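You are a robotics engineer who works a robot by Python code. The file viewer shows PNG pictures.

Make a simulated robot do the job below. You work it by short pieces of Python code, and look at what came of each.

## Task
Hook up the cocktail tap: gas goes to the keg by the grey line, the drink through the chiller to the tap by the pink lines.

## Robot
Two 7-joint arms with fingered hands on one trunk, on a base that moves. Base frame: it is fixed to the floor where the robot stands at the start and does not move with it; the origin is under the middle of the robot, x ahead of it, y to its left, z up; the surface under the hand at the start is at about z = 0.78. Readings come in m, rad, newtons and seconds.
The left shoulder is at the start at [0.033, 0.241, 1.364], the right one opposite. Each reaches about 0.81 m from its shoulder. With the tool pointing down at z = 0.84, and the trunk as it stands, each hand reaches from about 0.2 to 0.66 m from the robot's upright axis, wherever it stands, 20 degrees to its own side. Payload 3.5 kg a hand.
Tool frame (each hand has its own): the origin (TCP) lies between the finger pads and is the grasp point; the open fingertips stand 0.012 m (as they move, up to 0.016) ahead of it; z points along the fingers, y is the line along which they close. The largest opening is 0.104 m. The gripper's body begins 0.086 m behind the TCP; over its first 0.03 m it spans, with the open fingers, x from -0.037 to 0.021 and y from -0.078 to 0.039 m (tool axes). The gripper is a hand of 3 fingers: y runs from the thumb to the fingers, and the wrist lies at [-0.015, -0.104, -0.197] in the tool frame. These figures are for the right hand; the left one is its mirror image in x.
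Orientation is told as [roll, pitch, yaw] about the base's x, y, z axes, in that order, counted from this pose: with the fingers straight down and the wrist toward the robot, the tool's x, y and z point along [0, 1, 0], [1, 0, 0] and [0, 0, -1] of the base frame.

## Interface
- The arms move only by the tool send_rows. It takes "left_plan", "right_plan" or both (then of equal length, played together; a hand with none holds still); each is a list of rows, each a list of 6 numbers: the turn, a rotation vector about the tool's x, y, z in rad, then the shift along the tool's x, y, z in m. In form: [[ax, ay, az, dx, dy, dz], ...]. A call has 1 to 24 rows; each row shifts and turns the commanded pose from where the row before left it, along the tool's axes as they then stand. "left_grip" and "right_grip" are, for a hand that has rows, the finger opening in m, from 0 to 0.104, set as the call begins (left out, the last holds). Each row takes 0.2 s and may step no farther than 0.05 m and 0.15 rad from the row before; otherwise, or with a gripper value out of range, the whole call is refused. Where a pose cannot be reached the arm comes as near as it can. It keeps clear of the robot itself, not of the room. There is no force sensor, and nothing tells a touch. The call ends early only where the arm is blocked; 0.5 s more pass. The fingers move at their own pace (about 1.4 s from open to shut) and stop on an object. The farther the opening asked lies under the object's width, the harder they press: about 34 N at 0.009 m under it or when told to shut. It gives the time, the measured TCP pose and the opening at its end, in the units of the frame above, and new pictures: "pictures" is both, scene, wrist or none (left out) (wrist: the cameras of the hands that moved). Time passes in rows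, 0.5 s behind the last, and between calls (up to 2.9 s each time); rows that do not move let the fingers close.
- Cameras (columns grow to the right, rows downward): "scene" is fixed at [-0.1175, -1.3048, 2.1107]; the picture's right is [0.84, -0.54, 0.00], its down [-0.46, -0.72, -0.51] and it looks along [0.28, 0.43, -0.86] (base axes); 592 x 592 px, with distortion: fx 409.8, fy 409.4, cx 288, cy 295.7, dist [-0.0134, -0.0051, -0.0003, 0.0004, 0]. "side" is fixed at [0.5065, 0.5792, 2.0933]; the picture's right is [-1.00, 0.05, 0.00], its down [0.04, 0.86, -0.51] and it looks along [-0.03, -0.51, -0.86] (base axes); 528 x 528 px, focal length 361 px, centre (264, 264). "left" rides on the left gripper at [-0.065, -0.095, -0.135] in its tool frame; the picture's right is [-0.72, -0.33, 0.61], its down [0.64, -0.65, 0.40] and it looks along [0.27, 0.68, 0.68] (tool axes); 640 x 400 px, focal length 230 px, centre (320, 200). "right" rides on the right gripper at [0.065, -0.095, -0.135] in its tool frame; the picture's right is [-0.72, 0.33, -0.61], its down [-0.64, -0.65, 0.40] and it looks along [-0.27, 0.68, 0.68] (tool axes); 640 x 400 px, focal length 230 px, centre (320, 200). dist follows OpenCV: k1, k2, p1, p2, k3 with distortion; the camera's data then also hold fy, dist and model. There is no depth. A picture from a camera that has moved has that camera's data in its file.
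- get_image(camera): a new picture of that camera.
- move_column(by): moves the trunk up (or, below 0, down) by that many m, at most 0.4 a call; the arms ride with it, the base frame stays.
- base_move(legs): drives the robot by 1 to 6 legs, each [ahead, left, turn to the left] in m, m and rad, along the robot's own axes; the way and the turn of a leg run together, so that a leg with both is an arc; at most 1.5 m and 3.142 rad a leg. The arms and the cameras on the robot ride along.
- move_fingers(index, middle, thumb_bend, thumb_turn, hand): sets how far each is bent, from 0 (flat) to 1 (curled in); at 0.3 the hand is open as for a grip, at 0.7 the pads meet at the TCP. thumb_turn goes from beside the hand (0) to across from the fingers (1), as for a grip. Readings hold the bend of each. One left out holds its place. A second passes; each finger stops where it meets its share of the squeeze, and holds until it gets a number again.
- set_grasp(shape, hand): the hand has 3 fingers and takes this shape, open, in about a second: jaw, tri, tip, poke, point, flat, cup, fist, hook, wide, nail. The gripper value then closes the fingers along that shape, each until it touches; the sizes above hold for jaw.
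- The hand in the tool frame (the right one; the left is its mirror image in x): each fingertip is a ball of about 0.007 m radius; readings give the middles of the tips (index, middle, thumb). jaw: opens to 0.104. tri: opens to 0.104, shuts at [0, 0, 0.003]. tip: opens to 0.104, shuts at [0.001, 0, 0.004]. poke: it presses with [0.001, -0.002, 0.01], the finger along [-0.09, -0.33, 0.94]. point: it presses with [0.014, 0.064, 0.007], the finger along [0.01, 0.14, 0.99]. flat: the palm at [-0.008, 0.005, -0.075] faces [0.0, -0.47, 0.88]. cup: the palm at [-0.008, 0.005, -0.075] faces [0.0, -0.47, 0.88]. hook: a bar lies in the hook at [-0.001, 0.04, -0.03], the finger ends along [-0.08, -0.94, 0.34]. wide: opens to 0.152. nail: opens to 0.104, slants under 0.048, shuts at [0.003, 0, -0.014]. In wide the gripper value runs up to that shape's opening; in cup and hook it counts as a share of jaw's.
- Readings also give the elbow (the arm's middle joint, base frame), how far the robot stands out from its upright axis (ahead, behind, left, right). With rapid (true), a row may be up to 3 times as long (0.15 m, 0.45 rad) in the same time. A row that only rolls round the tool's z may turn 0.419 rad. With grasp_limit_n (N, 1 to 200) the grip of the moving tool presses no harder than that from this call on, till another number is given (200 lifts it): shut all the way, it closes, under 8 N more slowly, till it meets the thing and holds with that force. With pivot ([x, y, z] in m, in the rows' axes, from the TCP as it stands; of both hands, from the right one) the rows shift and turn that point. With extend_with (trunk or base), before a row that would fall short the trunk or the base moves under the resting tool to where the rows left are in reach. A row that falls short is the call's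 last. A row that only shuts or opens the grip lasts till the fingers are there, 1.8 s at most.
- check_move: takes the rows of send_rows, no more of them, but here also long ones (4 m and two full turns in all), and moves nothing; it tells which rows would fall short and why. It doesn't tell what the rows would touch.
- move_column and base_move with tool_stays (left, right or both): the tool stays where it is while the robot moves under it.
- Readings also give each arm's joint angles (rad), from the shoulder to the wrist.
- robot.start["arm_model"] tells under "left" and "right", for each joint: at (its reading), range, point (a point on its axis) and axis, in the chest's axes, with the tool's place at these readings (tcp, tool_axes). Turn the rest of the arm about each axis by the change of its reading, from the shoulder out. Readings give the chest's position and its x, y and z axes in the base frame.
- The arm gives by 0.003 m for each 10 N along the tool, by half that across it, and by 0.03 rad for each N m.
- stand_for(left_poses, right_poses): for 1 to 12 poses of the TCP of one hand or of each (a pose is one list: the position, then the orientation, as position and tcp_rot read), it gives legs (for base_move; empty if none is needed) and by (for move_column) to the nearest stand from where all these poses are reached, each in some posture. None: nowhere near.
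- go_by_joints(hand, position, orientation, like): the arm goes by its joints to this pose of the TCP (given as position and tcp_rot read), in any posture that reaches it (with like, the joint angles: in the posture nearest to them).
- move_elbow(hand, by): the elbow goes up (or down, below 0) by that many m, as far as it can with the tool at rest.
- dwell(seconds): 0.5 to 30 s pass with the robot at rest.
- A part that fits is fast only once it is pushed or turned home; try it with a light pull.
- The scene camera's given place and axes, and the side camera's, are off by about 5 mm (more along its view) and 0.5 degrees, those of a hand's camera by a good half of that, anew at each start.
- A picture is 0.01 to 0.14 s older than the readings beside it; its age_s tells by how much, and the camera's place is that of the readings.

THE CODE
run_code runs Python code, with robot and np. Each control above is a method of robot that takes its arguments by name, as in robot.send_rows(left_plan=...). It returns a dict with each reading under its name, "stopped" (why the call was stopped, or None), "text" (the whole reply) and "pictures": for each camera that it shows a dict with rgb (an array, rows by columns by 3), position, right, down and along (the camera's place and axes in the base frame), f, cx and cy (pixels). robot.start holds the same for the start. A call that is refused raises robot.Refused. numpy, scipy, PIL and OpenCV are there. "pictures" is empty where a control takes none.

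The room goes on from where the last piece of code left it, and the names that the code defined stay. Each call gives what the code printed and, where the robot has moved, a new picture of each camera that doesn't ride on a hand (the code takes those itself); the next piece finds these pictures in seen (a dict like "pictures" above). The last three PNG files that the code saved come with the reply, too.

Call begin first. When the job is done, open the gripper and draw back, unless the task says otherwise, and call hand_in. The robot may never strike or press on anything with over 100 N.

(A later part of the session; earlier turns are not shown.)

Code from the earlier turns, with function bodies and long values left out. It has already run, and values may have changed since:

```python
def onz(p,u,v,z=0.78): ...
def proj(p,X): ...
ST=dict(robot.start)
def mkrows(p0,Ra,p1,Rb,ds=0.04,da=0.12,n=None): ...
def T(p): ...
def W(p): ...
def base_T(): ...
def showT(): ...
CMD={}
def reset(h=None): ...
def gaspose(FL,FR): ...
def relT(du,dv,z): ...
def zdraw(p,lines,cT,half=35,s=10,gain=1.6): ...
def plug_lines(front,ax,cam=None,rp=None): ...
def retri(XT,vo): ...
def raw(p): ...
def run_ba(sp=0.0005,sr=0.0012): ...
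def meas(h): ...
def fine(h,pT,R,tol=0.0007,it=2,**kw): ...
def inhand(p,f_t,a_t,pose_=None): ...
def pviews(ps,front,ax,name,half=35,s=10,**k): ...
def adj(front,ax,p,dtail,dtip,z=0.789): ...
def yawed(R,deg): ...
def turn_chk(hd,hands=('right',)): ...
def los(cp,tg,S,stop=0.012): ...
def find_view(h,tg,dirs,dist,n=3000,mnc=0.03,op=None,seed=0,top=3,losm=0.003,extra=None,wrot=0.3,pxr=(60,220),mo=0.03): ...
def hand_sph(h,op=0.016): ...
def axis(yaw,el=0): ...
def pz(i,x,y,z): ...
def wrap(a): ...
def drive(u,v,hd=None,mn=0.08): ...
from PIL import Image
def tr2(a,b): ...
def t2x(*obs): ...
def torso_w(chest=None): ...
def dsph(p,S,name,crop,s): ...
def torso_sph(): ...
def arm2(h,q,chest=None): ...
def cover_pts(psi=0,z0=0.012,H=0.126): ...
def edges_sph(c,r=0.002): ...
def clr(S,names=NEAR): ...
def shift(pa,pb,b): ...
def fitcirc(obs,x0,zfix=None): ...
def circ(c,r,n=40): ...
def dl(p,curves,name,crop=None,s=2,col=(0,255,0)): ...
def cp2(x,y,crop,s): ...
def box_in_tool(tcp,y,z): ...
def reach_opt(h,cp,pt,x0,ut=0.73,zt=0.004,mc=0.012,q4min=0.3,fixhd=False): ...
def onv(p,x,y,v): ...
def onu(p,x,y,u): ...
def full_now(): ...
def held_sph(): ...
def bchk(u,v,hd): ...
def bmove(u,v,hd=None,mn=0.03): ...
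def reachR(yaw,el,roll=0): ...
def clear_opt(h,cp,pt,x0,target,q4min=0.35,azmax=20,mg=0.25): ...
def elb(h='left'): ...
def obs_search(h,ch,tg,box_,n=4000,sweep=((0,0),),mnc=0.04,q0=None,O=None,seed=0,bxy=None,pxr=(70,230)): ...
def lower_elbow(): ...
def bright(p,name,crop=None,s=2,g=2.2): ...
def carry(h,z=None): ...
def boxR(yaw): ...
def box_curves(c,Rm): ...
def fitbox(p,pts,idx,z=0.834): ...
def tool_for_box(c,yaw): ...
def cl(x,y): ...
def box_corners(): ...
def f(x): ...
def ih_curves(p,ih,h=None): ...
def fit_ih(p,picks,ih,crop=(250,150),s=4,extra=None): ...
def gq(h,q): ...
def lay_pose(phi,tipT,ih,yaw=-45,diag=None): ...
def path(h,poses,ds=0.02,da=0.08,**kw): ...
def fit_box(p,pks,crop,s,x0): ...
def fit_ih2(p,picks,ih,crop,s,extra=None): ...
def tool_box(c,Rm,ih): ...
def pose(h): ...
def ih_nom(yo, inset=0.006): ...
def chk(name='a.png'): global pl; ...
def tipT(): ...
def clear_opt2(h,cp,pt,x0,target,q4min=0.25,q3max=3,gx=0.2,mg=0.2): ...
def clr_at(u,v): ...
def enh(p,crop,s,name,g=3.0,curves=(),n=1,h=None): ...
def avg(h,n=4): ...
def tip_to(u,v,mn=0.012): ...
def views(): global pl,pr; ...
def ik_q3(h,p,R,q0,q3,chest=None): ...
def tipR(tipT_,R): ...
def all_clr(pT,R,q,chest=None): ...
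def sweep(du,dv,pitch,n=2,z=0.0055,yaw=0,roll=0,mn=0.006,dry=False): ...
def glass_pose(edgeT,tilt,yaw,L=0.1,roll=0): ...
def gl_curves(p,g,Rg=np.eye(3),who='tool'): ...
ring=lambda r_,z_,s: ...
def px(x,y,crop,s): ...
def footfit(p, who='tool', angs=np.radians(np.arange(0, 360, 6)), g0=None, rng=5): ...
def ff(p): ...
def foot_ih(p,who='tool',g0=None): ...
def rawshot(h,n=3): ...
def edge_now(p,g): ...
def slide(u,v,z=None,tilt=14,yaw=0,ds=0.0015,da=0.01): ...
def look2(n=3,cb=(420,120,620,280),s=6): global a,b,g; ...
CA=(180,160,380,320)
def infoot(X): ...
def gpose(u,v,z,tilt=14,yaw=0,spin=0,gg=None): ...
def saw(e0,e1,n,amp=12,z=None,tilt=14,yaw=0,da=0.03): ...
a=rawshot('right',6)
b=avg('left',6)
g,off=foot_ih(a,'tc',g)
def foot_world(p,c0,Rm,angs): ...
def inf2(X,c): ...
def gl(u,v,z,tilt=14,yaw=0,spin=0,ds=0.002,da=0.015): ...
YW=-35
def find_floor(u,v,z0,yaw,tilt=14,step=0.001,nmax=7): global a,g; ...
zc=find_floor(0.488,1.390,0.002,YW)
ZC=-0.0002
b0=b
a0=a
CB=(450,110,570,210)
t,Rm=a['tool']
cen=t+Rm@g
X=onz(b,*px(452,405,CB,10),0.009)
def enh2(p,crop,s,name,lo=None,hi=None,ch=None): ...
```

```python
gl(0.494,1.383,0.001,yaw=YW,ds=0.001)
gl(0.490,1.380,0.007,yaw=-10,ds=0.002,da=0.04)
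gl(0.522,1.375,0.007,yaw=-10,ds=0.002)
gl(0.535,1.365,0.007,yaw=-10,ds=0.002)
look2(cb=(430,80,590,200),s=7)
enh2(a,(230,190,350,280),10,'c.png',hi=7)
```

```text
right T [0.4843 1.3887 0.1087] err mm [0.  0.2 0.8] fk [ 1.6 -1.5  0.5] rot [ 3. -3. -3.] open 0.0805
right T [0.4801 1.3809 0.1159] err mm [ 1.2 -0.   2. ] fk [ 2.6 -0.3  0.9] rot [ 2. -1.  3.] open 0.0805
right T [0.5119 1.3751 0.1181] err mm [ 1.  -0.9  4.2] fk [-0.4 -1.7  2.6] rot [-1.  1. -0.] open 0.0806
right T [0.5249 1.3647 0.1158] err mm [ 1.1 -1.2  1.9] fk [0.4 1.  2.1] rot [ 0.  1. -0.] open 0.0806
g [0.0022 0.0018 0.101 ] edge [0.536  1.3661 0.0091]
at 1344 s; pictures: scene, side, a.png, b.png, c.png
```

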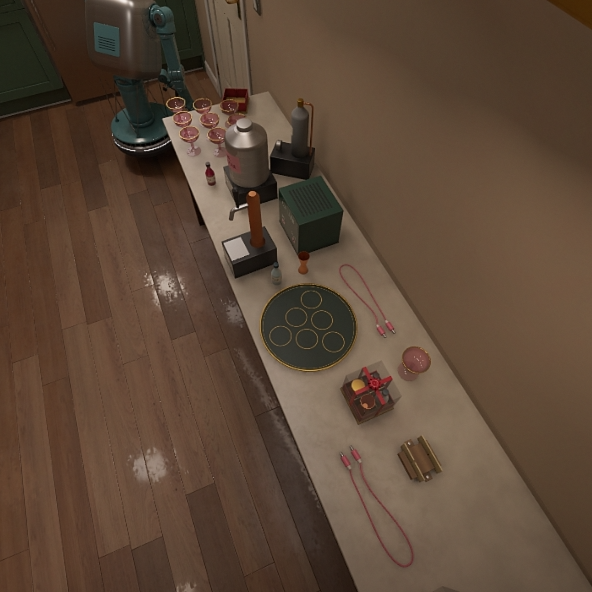

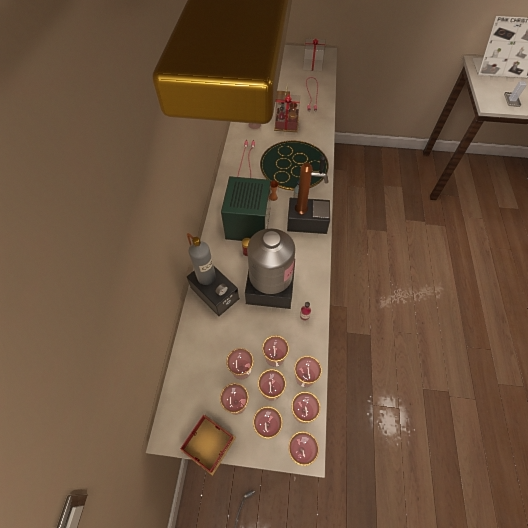

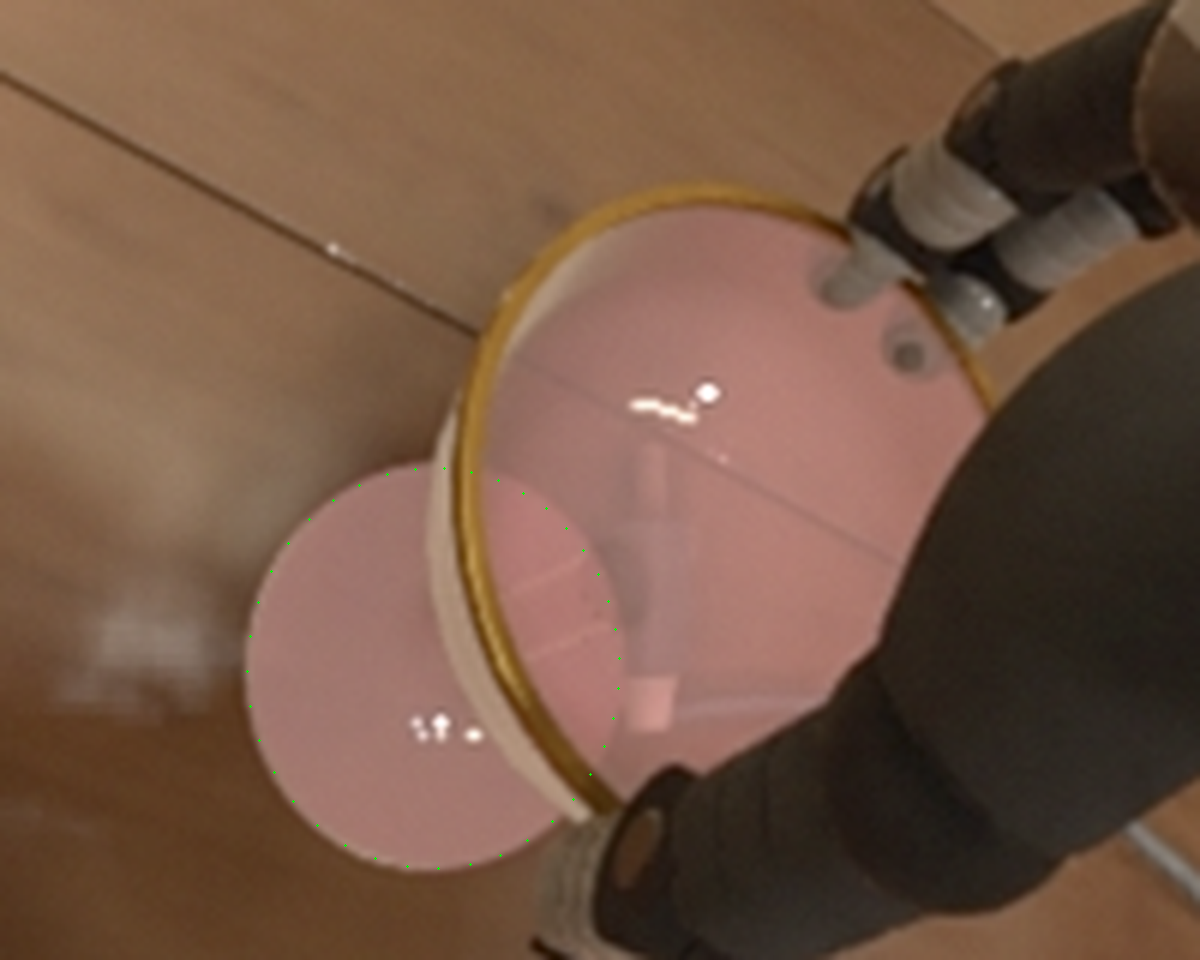

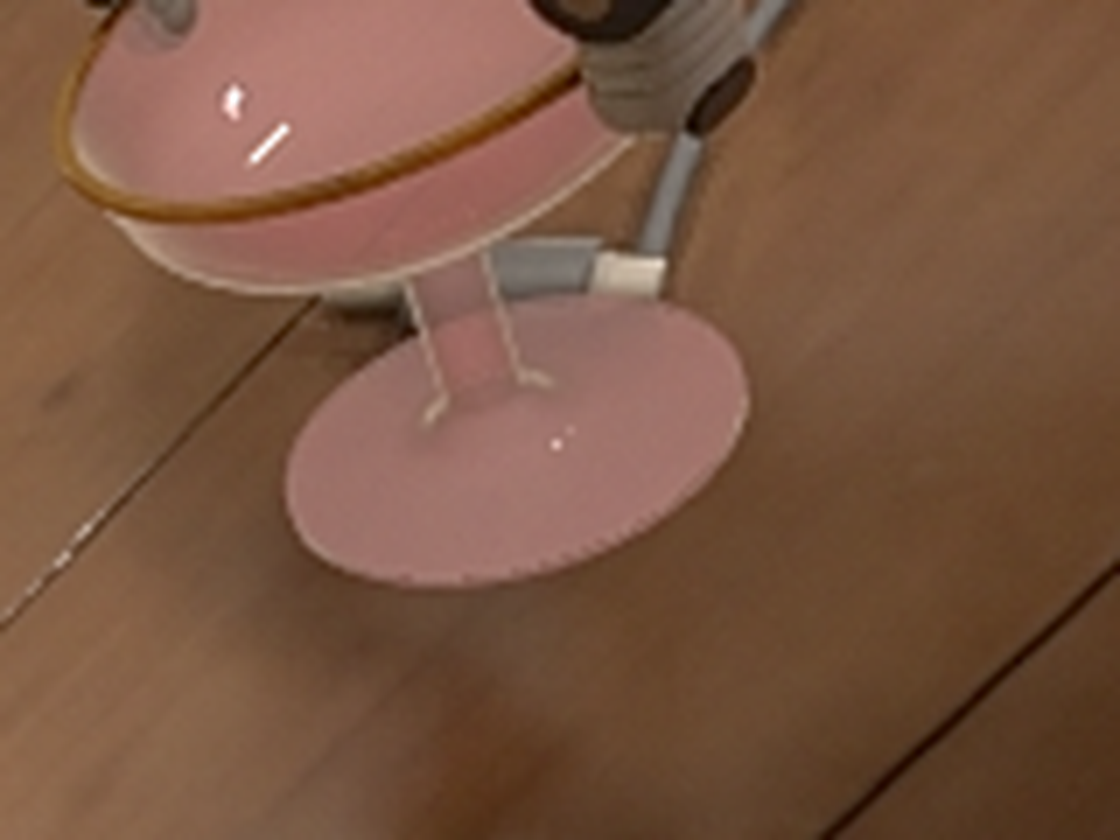

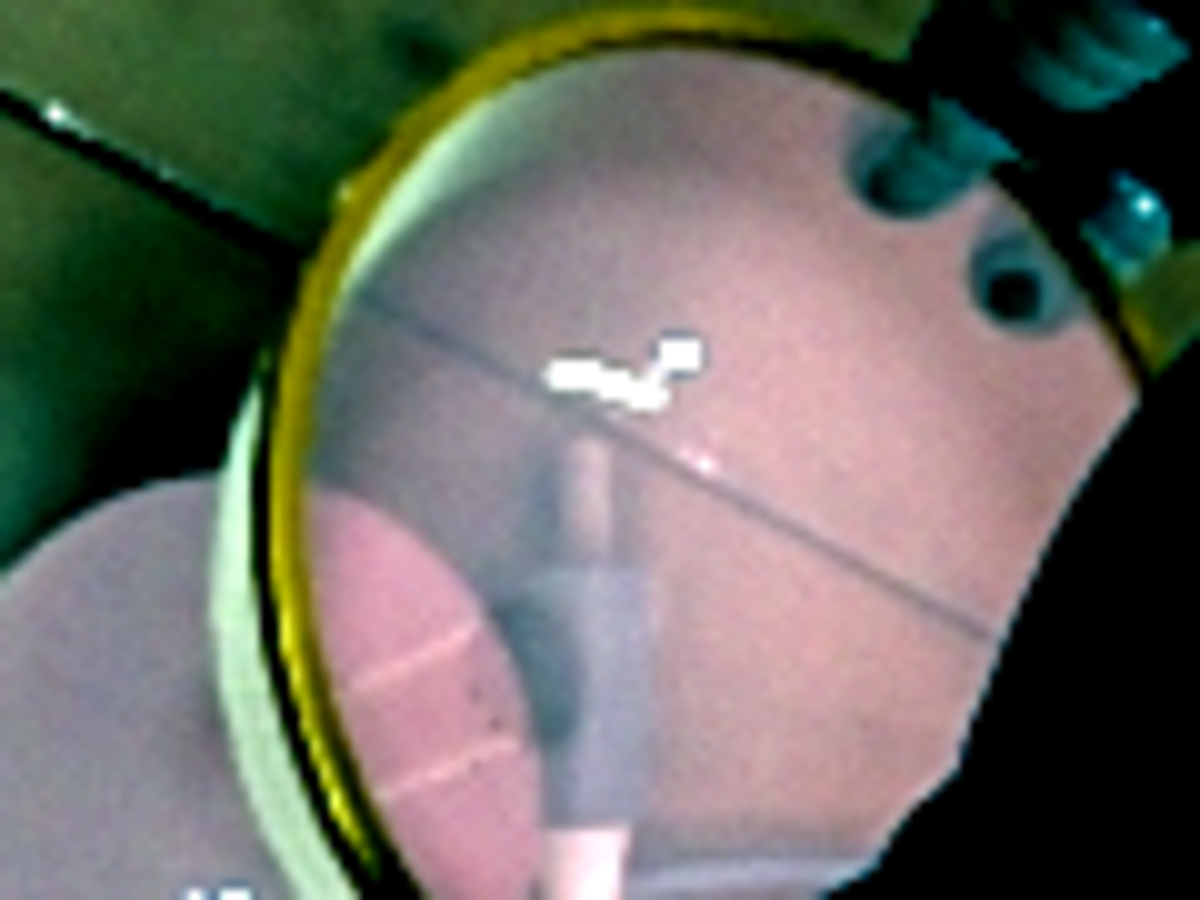

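```python
for A,z in (((652,445),0.009),((650,730),0.009),((672,713),0.0085),((750,700),0.006),((820,703),0.004)): print(T(onz(a,*px(*A,CA,6),z)))
gl(0.525,1.372,0.012,yaw=-10,ds=0.002)
gl(0.50,1.375,0.035,yaw=-10,ds=0.004)
gl(0.46,1.32,0.03,yaw=10,ds=0.008,da=0.04)
a=rawshot('right',4); g,_=foot_ih(a,'tc',g); b=avg('left',4)
CA=(180,130,400,300); CB=(420,70,600,210)
enh(a,CA,5,'a.png',g=2.0); enh(b,CB,6,'b.png',g=2.0); print(g)
```

```text
[0.5576 1.3495 0.009 ]
[0.5063 1.3261 0.009 ]
[0.511  1.3227 0.0085]
[0.5202 1.306  0.006 ]
[0.5262 1.2888 0.004 ]
right T [0.5141 1.3719 0.1221] err mm [0.6 0.1 3.2] fk [0.7 1.7 1.5] rot [-1.  1. -0.] open 0.0806
right T [0.491  1.3761 0.143 ] err mm [2.5 1.3 1.1] fk [1.1 0.8 1.4] rot [ 0.  1. -0.] open 0.0806
right T [0.452  1.3138 0.1387] err mm [ 2.7 -2.1  1.8] fk [ 1.4 -2.2  2.3] rot [ 1.  1. -1.] open 0.0806
[0.0025 0.002  0.101 ]
at 1350 s; pictures: scene, side, a.png, b.png
```

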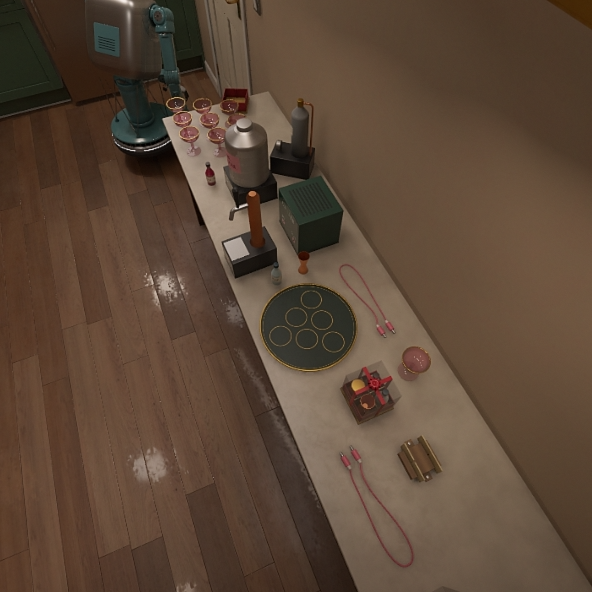

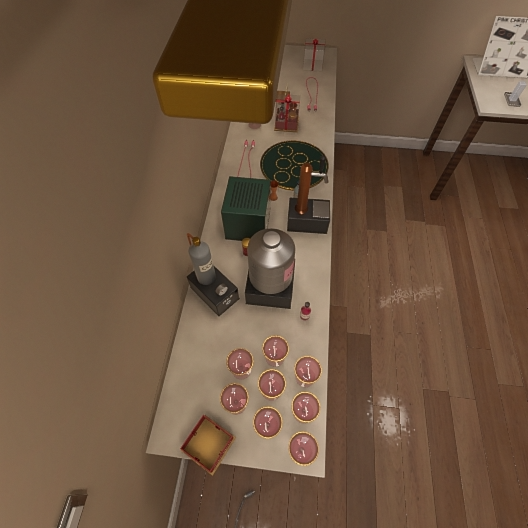

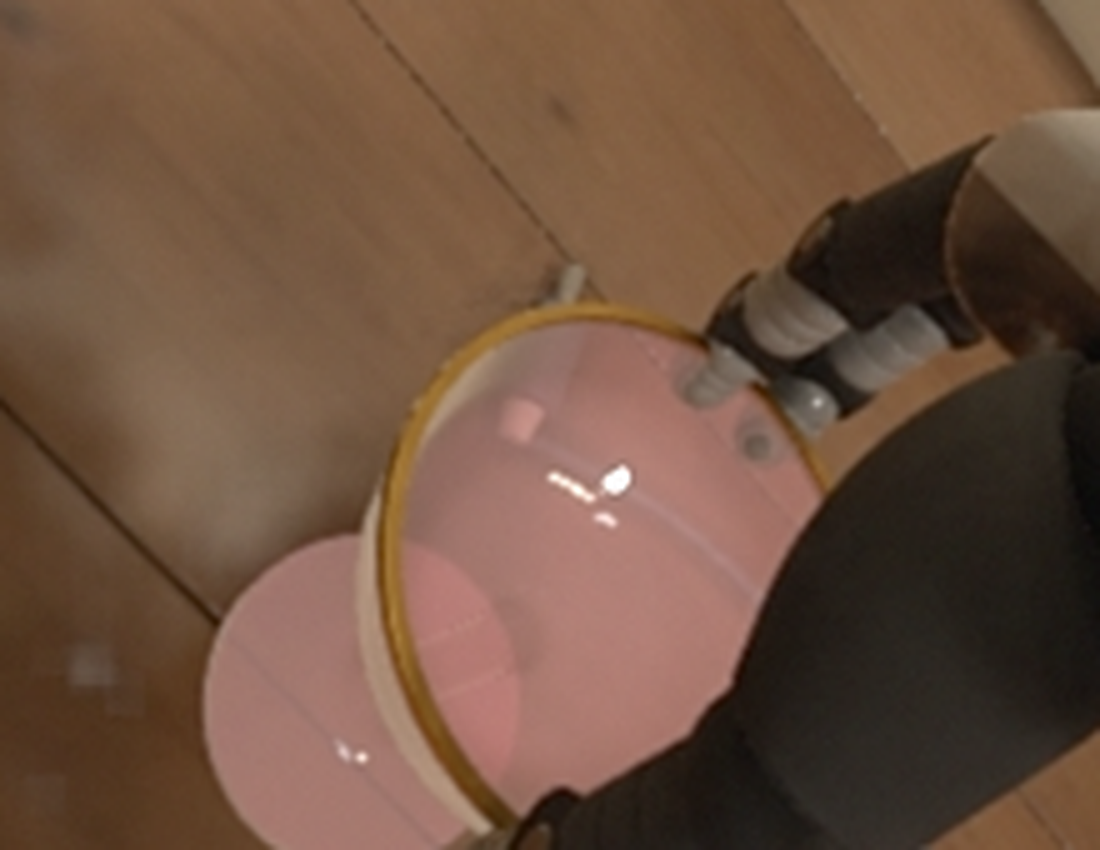

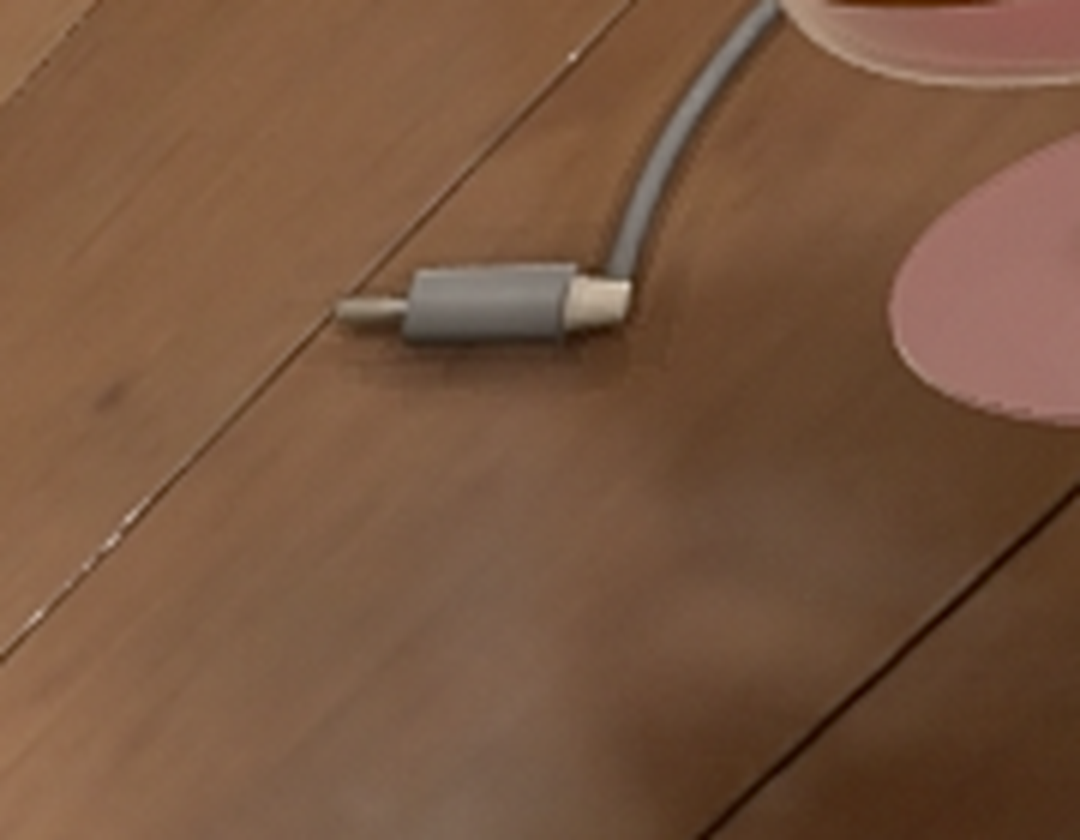

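```python
for nm,B,z in (('tip',(336,312),0.009),('rear',(570,303),0.009),('bootend',(630,300),0.009),('h1',(620,272),0.008),('h2',(650,190),0.005),('h3',(700,95),0.0025),('h4',(770,10),0.0025)): print(nm,T(onz(b,*px(*B,CB,6),z)))
print(T(onz(a,*px(575,264,CA,5),0.009)),T(onz(a,*px(515,440,CA,5),0.009)))
bmove(0.152,1.31,None,mn=0.003)
gl(0.485,1.355,0.03,tilt=11,yaw=20,ds=0.008,da=0.04)
gl(0.485,1.355,0.008,tilt=11,yaw=20,ds=0.003)
gl(0.485,1.355,0.003,tilt=11,yaw=20,ds=0.001)
showT()
a=rawshot('right',4); g,_=foot_ih(a,'tc',g); b=avg('left',4)
CA=(200,170,400,330); CB=(420,130,600,270)
enh(a,CA,6,'a.png',g=2.0); enh(b,CB,6,'b.png',g=2.0); print(g)
```

```text
tip [0.5578 1.3504 0.009 ]
rear [0.5156 1.3308 0.009 ]
bootend [0.5061 1.3262 0.009 ]
h1 [0.5128 1.3198 0.008 ]
h2 [0.5228 1.2966 0.005 ]
h3 [0.5317 1.2689 0.0025]
h4 [0.534  1.2446 0.0025]
[0.5581 1.3511 0.009 ] [0.5071 1.3264 0.009 ]
bchk [(0.0126, 'line'), (0.2537, 'dhandle'), (0.282, 'wall')]
base [0.1454 1.3086] 43.8
right T [0.4691 1.3458 0.1342] err mm [-0.8 -1.1 -2. ] fk [ 0.5 -0.6 -1.1] rot [5. 5. 3.] open 0.0806
right T [0.469  1.3474 0.1249] err mm [-0.9  0.5 10.7] fk [-0.3  1.3 11.2] rot [5. 5. 3.] open 0.0806
right T [0.4695 1.3465 0.1238] err mm [-0.4 -0.4 14.6] fk [ 0.2  0.4 16.1] rot [5. 5. 3.] open 0.0806
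left T [0.4754 1.4981 0.209 ] rpy [ -1.3   2.1 -10. ] open 0.0151 q [0.546, -0.148, -0.972, 0.754, -0.131, -0.3, 0.15] elb [0.1886 1.5856 0.6021]
right T [0.4695 1.3465 0.1238] rpy [ 0.4 11.2 20.2] open 0.0806 q [0.199, 0.075, -0.529, 0.728, -1.271, -0.459, 2.103] elb [0.4113 1.2164 0.6028]
base (array([0.1455, 1.3081]), 0.765) chest [0.272  1.4264 0.9078] t 1358.3
[0.0019 0.0018 0.101 ]
at 1358 s; pictures: scene, side, a.png, b.png
```

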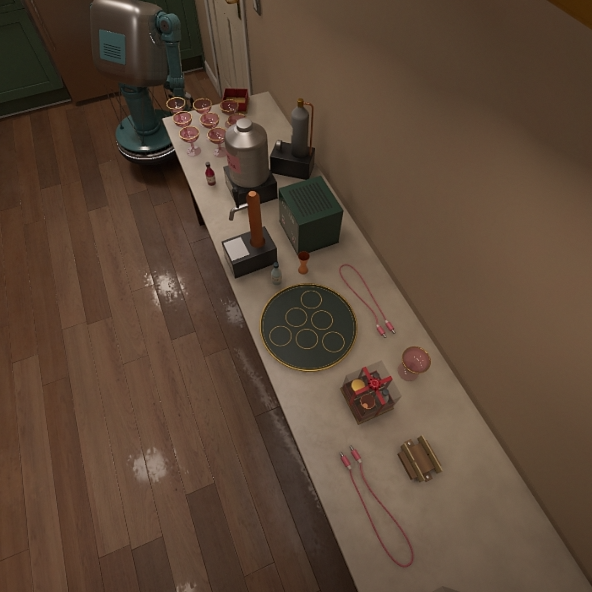

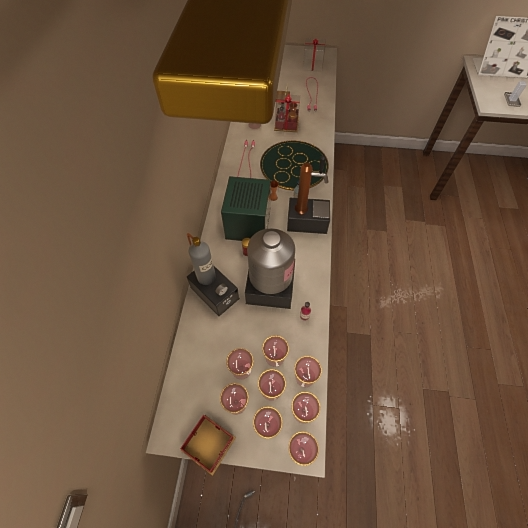

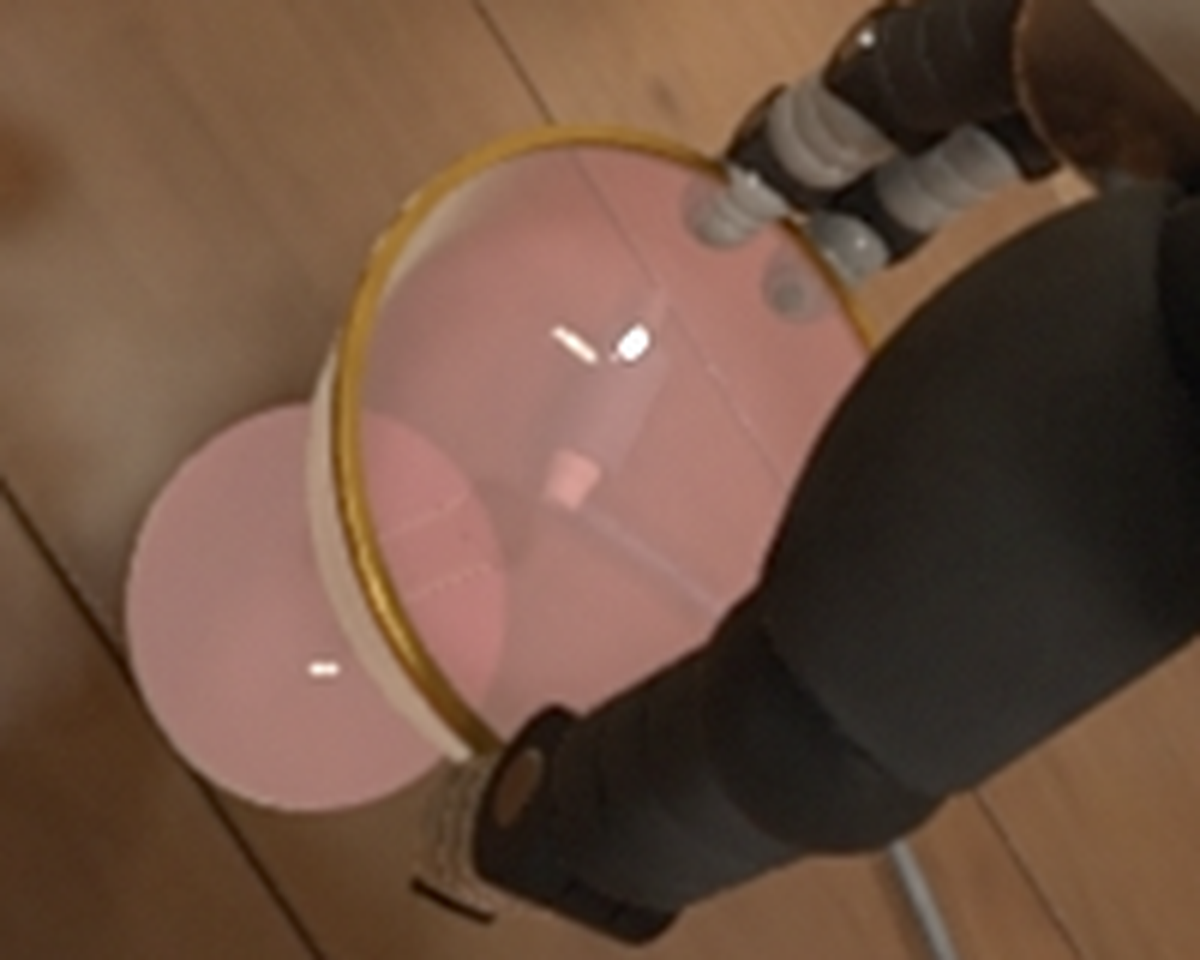

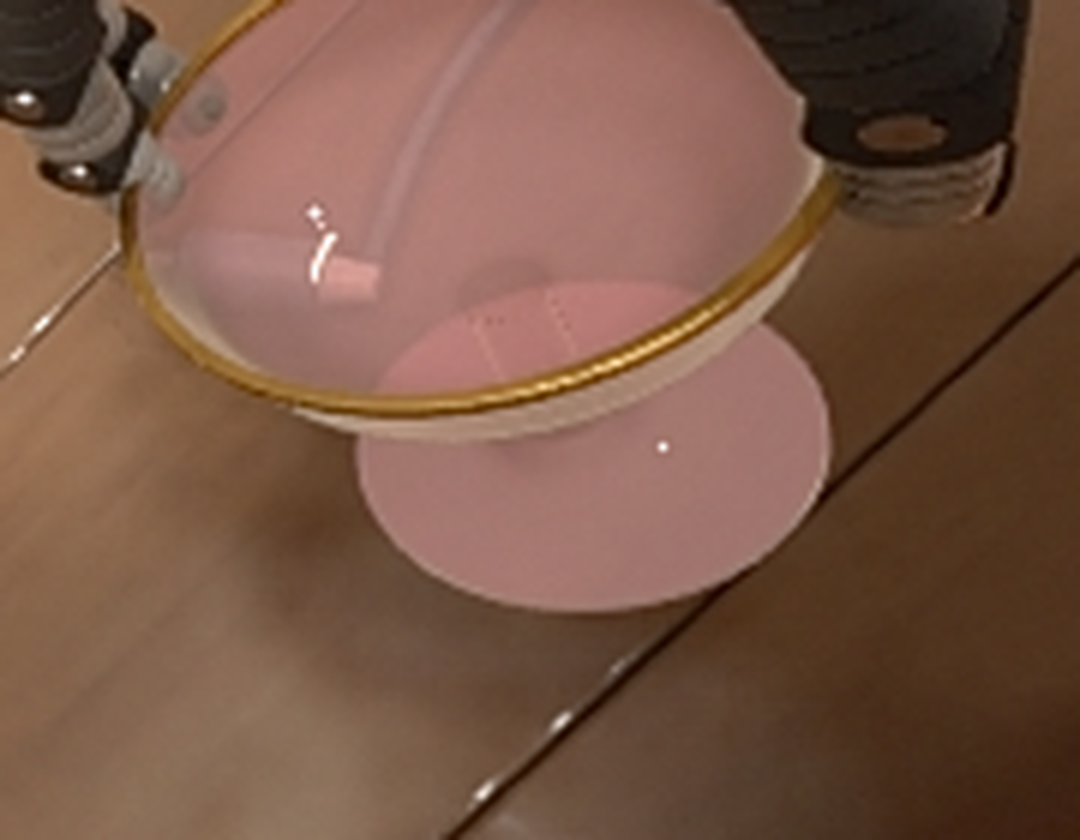

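```python
print(ST['text'][:900])
reset()
def chkrows(h,poses,ds=0.05,da=0.14):
    rows=[]; p0,Ra,_=CMD[h]
    for pT_,R_ in poses:
        rows+=mkrows(p0,Ra,W(pT_),R_,ds,da); p0,Ra=W(pT_),R_
    return robot.check_move(**{h+'_plan':rows})['text']
print(chkrows('right',[gpose(0.485,1.355,0.0,11,20)])[:700])
print(chkrows('right',[gpose(0.50,1.35,0.0,11,20)])[:700])
print(chkrows('right',[gpose(0.52,1.32,0.0,11,20)])[:700])
```

```text
time: 1358.3
left_position: [0.7192, 1.3975, 0.209]
left_tcp_rot: [-0.022, 0.037, -0.342]
left_opening: 0.0151
left_shape: jaw
left_bend: [0.64, 0.64, 0.65, 1.0]
left_fingertips: [[-0.006, 0.0147, 0.0046], [0.0102, 0.0155, 0.0041], [0.0001, -0.0158, 0.0031]]
left_joint angles: [0.546, -0.148, -0.972, 0.754, -0.131, -0.3, 0.15]
left_elbow: [0.4511, 1.5317, 0.6021]
right_position: [0.688, 1.249, 0.1238]
right_tcp_rot: [0.007, 0.195, 0.185]
right_opening: 0.0806
right_shape: jaw
right_bend: [0.39, 0.4, 0.39, 0.99]
right_fingertips: [[0.0057, 0.0483, 0.004], [-0.0116, 0.0459, 0.004], [0.0008, -0.0484, 0.0026]]
right_joint angles: [0.199, 0.075, -0.529, 0.728, -1.271, -0.459, 2.103]
right_elbow: [0.6089, 1.1305, 0.6028]
right joints allow a turn about the tool's z of: [0.873, -0.873]
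trunk travel left (down, up): [-0.001, 0.753]
robot x, y, heading: [0.3622, 1.2654, 0.597]
stands out: [0.418,
right hand would fall short: row 1 (row 1: the arm would meet the robot's body; short by 0.017 m and 0.0 rad; no clear posture reaches the last pose from here; with extend_with the robot looks for a place from which the rows are in reach)
right fingertips at the last pose, as now bent (base frame): [[0.733, 1.265, 0.094], [0.735, 1.248, 0.094], [0.641, 1.242, 0.113]]
right hand would fall short: row 1 (row 1: the arm would meet the robot's body; short by 0.023 m and 0.0 rad; no clear posture reaches the last pose from here; with extend_with the robot looks for a place from which the rows are in reach)
right fingertips at the last pose, as now bent (base frame): [[0.747, 1.257, 0.094], [0.749, 1.24, 0.094], [0.655, 1.235, 0.113]]
right hand would fall short: row 1, 2 (row 1: the arm would meet the robot's body; short by 0.026 m and 0.0 rad; another posture of the arm reaches the last pose; with extend_with the robot looks for a place from which the rows are in reach)
right fingertips at the last pose, as now bent (base frame): [[0.761, 1.224, 0.094], [0.763, 1.208, 0.094], [0.67, 1.202, 0.113]]
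at 1358 s; pictures: scene, side
```

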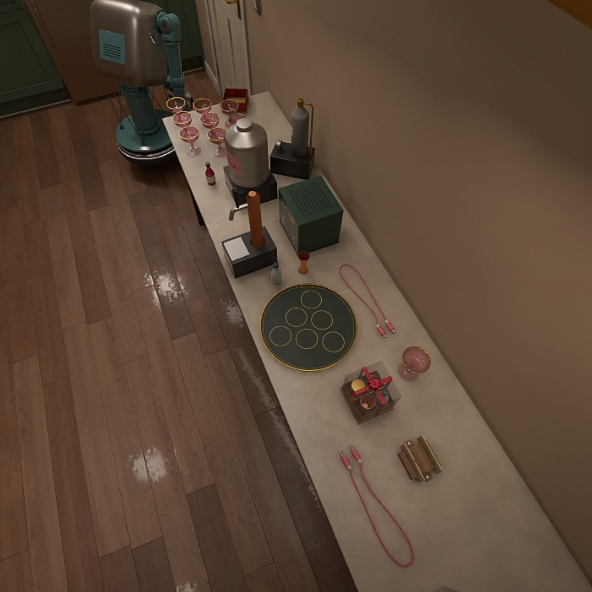

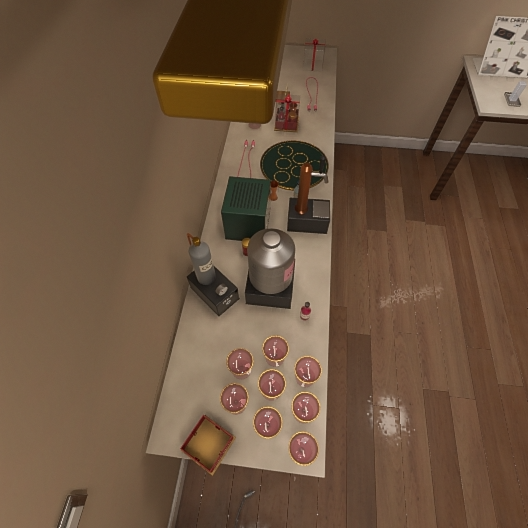

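```python
gl(0.495,1.35,0.035,tilt=12,yaw=12,ds=0.005,da=0.04); reset()
(u0,v0),h0=base_T()
for (bu,bv,tl,yw) in ((0.125,1.31,12,12),(0.115,1.31,12,12),(0.125,1.32,12,12),(0.125,1.31,11,15),(0.115,1.32,11,15)):
    P=[gpose(u+u0-bu,v+v0-bv,z,tl,yw) for u,v,z in ((0.495,1.35,0.03),(0.495,1.35,-0.001),(0.515,1.325,-0.001),(0.535,1.285,-0.001))]
    print(bu,bv,tl,yw,chkrows('right',P).split('\n')[0][:200])
```

```text
right T [0.4822 1.3456 0.1421] err mm [1.5 0.6 0.6] fk [1.5 0.1 1.4] rot [-2. -8. -5.] open 0.0806
0.125 1.31 12 12 every row is in reach
0.115 1.31 12 12 every row is in reach
0.125 1.32 12 12 every row is in reach
0.125 1.31 11 15 every row is in reach
0.115 1.32 11 15 every row is in reach
at 1360 s; pictures: scene, side
```

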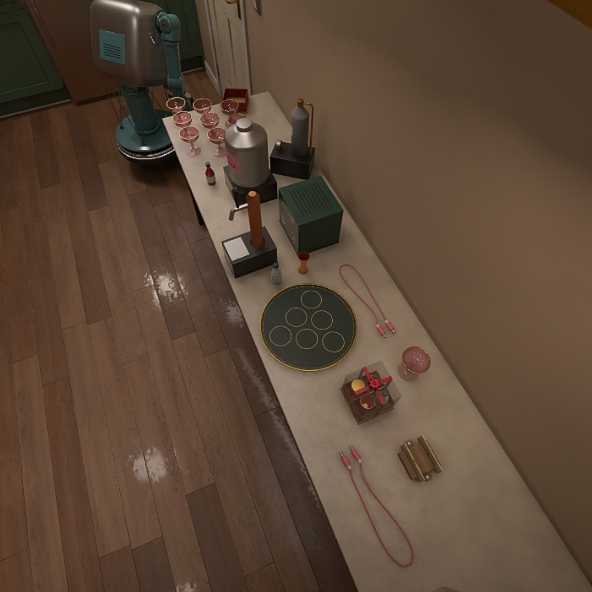

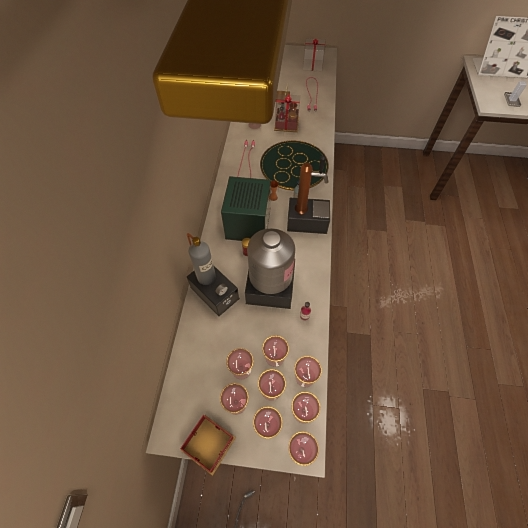

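```python
bmove(0.122,1.315,None,mn=0.003)
TL,YW=12,12
gl(0.499,1.355,0.03,tilt=TL,yaw=YW,ds=0.005,da=0.04)
gl(0.499,1.355,0.008,tilt=TL,yaw=YW,ds=0.003)
gl(0.499,1.355,0.003,tilt=TL,yaw=YW,ds=0.001)
zc=find_floor(0.499,1.355,0.003,YW,tilt=TL); print(zc)
a=rawshot('right',4); g,_=foot_ih(a,'tc',g); b=avg('left',4)
CA=(200,170,400,330); CB=(420,130,600,270)
enh(a,CA,6,'a.png',g=2.0); enh(b,CB,6,'b.png',g=2.0); print(g,edge_now(a,g))
```

```text
bchk [(0.0165, 'line'), (0.2548, 'dhandle'), (0.2709, 'wall')]
base [0.125  1.3157] 43.9
right T [0.484  1.3511 0.1369] err mm [-0.7  1.1  0.4] fk [-0.4  0.7 -0.2] rot [ 1.  1. -4.] open 0.0806
right T [0.4855 1.3503 0.1158] err mm [0.8 0.3 1.3] fk [1.  0.5 0.1] rot [ 1.  1. -4.] open 0.0806
right T [0.4855 1.3506 0.108 ] err mm [ 0.8  0.6 -1.5] fk [ 1.3  0.2 -1.7] rot [ 1.  1. -3.] open 0.0806
right T [0.4853 1.3502 0.1079] err mm [ 0.8 -0.7 -0.6] rot [ 1.  1. -4.] q [0.354, 0.047, -0.496, 0.475, -1.333, -0.412, 2.316]
0.002 [0.003  0.0019 0.101 ] [0.4993 1.3563 0.001 ] 0.0806
right T [0.4857 1.3505 0.108 ] err mm [0.8 1.5 0.5] rot [ 1.  1. -4.] q [0.353, 0.049, -0.492, 0.48, -1.326, -0.412, 2.307]
0.001 [0.0028 0.0019 0.101 ] [0.5002 1.3561 0.0012] 0.0806
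0.001
[0.0028 0.0019 0.101 ] [0.5002 1.3561 0.0012]
at 1369 s; pictures: scene, side, a.png, b.png
```

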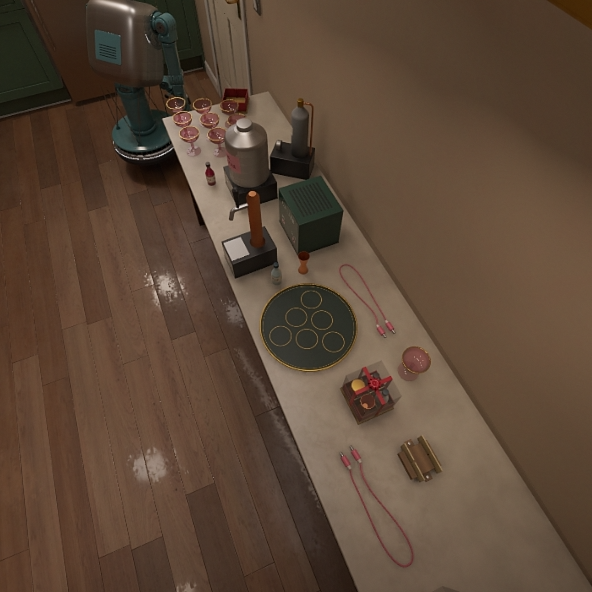

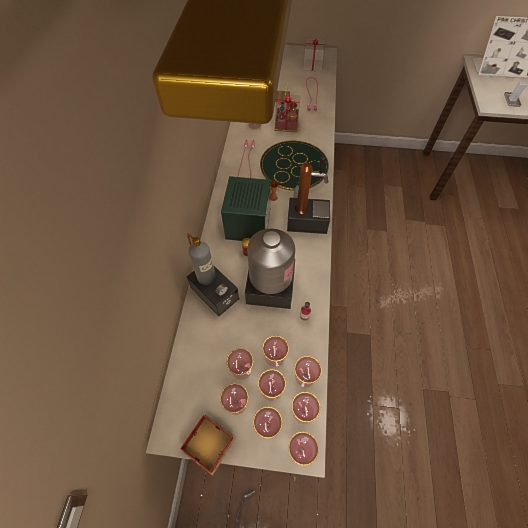

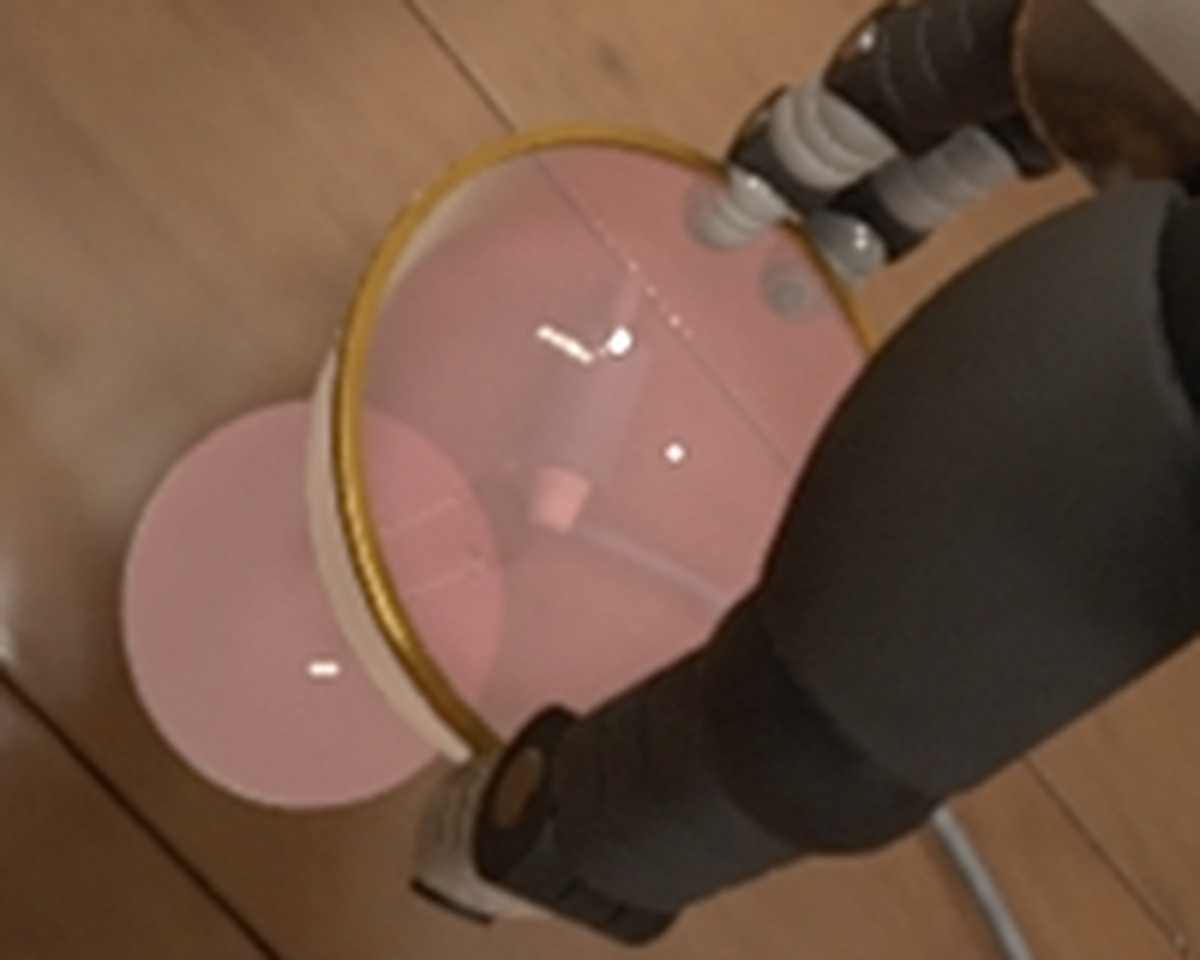

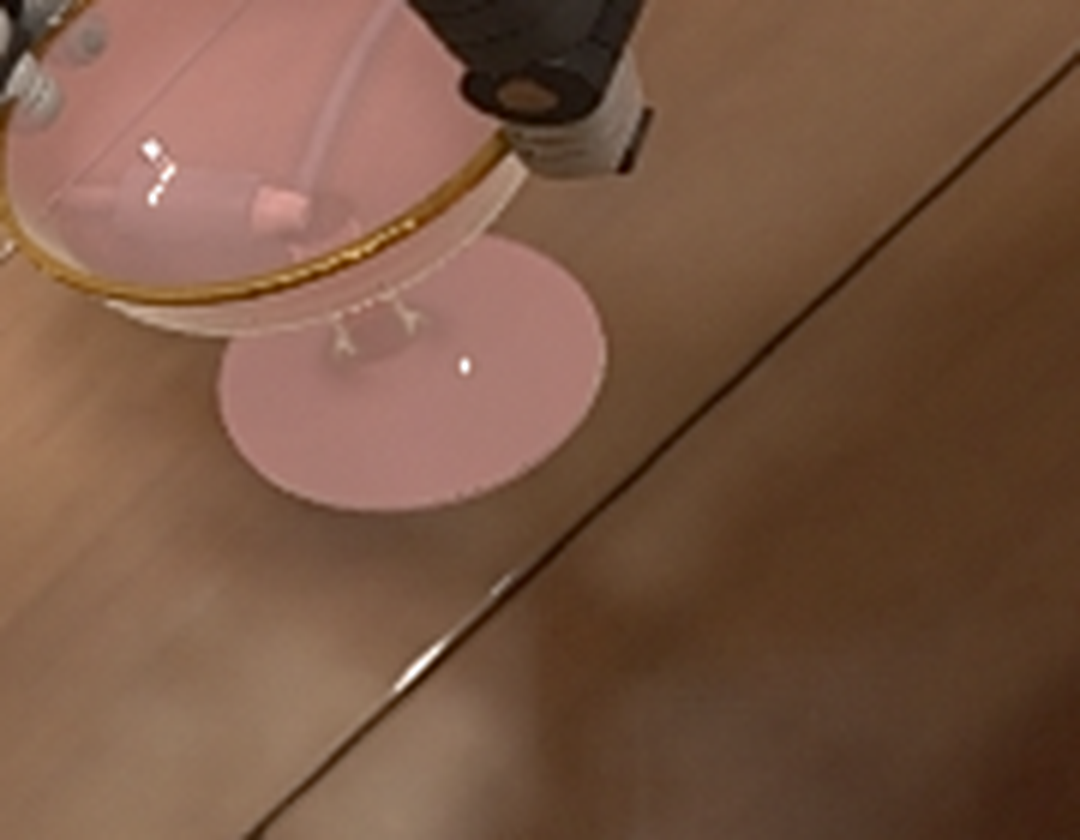

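```python
print(T(onz(a,*px(550,528,CA,6),0.009)),T(onz(b,*px(308,212,CB,6),0.009)))
Rf=np.array([0.5156,1.3308]); dP=np.array([0.907,0.421]); eP=np.array([0.421,-0.907]); nY=np.array([np.cos(np.radians(YW)),np.sin(np.radians(YW))])
def ed(s,dd=0.036): return Rf-dd*dP+s*eP+0.0342*nY-np.array([0.0008,0.0008])
ZC=0.0006
gl(*ed(-0.03),ZC,tilt=TL,yaw=YW,ds=0.001)
gl(*ed(-0.006),ZC,tilt=TL,yaw=YW,ds=0.001)
def look3(n=4):
    global a,b,g
    a=rawshot('right',n); g,_=foot_ih(a,'tc',g); b=avg('left',n); print('g',g,'edge',edge_now(a,g))
    t,Rm=a['tool']; c=proj(b,t+Rm@g).astype(int); global CB; CB=(c[0]-75,c[1]-70,c[0]+55,c[1]+40)
    enh(a,CA,6,'a.png',g=2.0); enh(b,CB,9,'b.png',g=2.0); print(CB)
look3()
```

```text
[0.5058 1.3263 0.009 ] [0.5077 1.3266 0.009 ]
right T [0.4891 1.3448 0.1077] err mm [0.3 1.6 0.6] fk [0.9 1.8 0.3] rot [ 1.  1. -3.] open 0.0806
right T [0.4997 1.3215 0.1047] err mm [ 0.8 -0.  -2.4] fk [ 0.4  1.3 -1.5] rot [ 1.  1. -4.] open 0.0806
g [0.0031 0.0019 0.101 ] edge [ 0.514   1.3281 -0.001 ]
(np.int64(417), np.int64(101), np.int64(547), np.int64(211))
at 1376 s; pictures: scene, side, a.png, b.png
```

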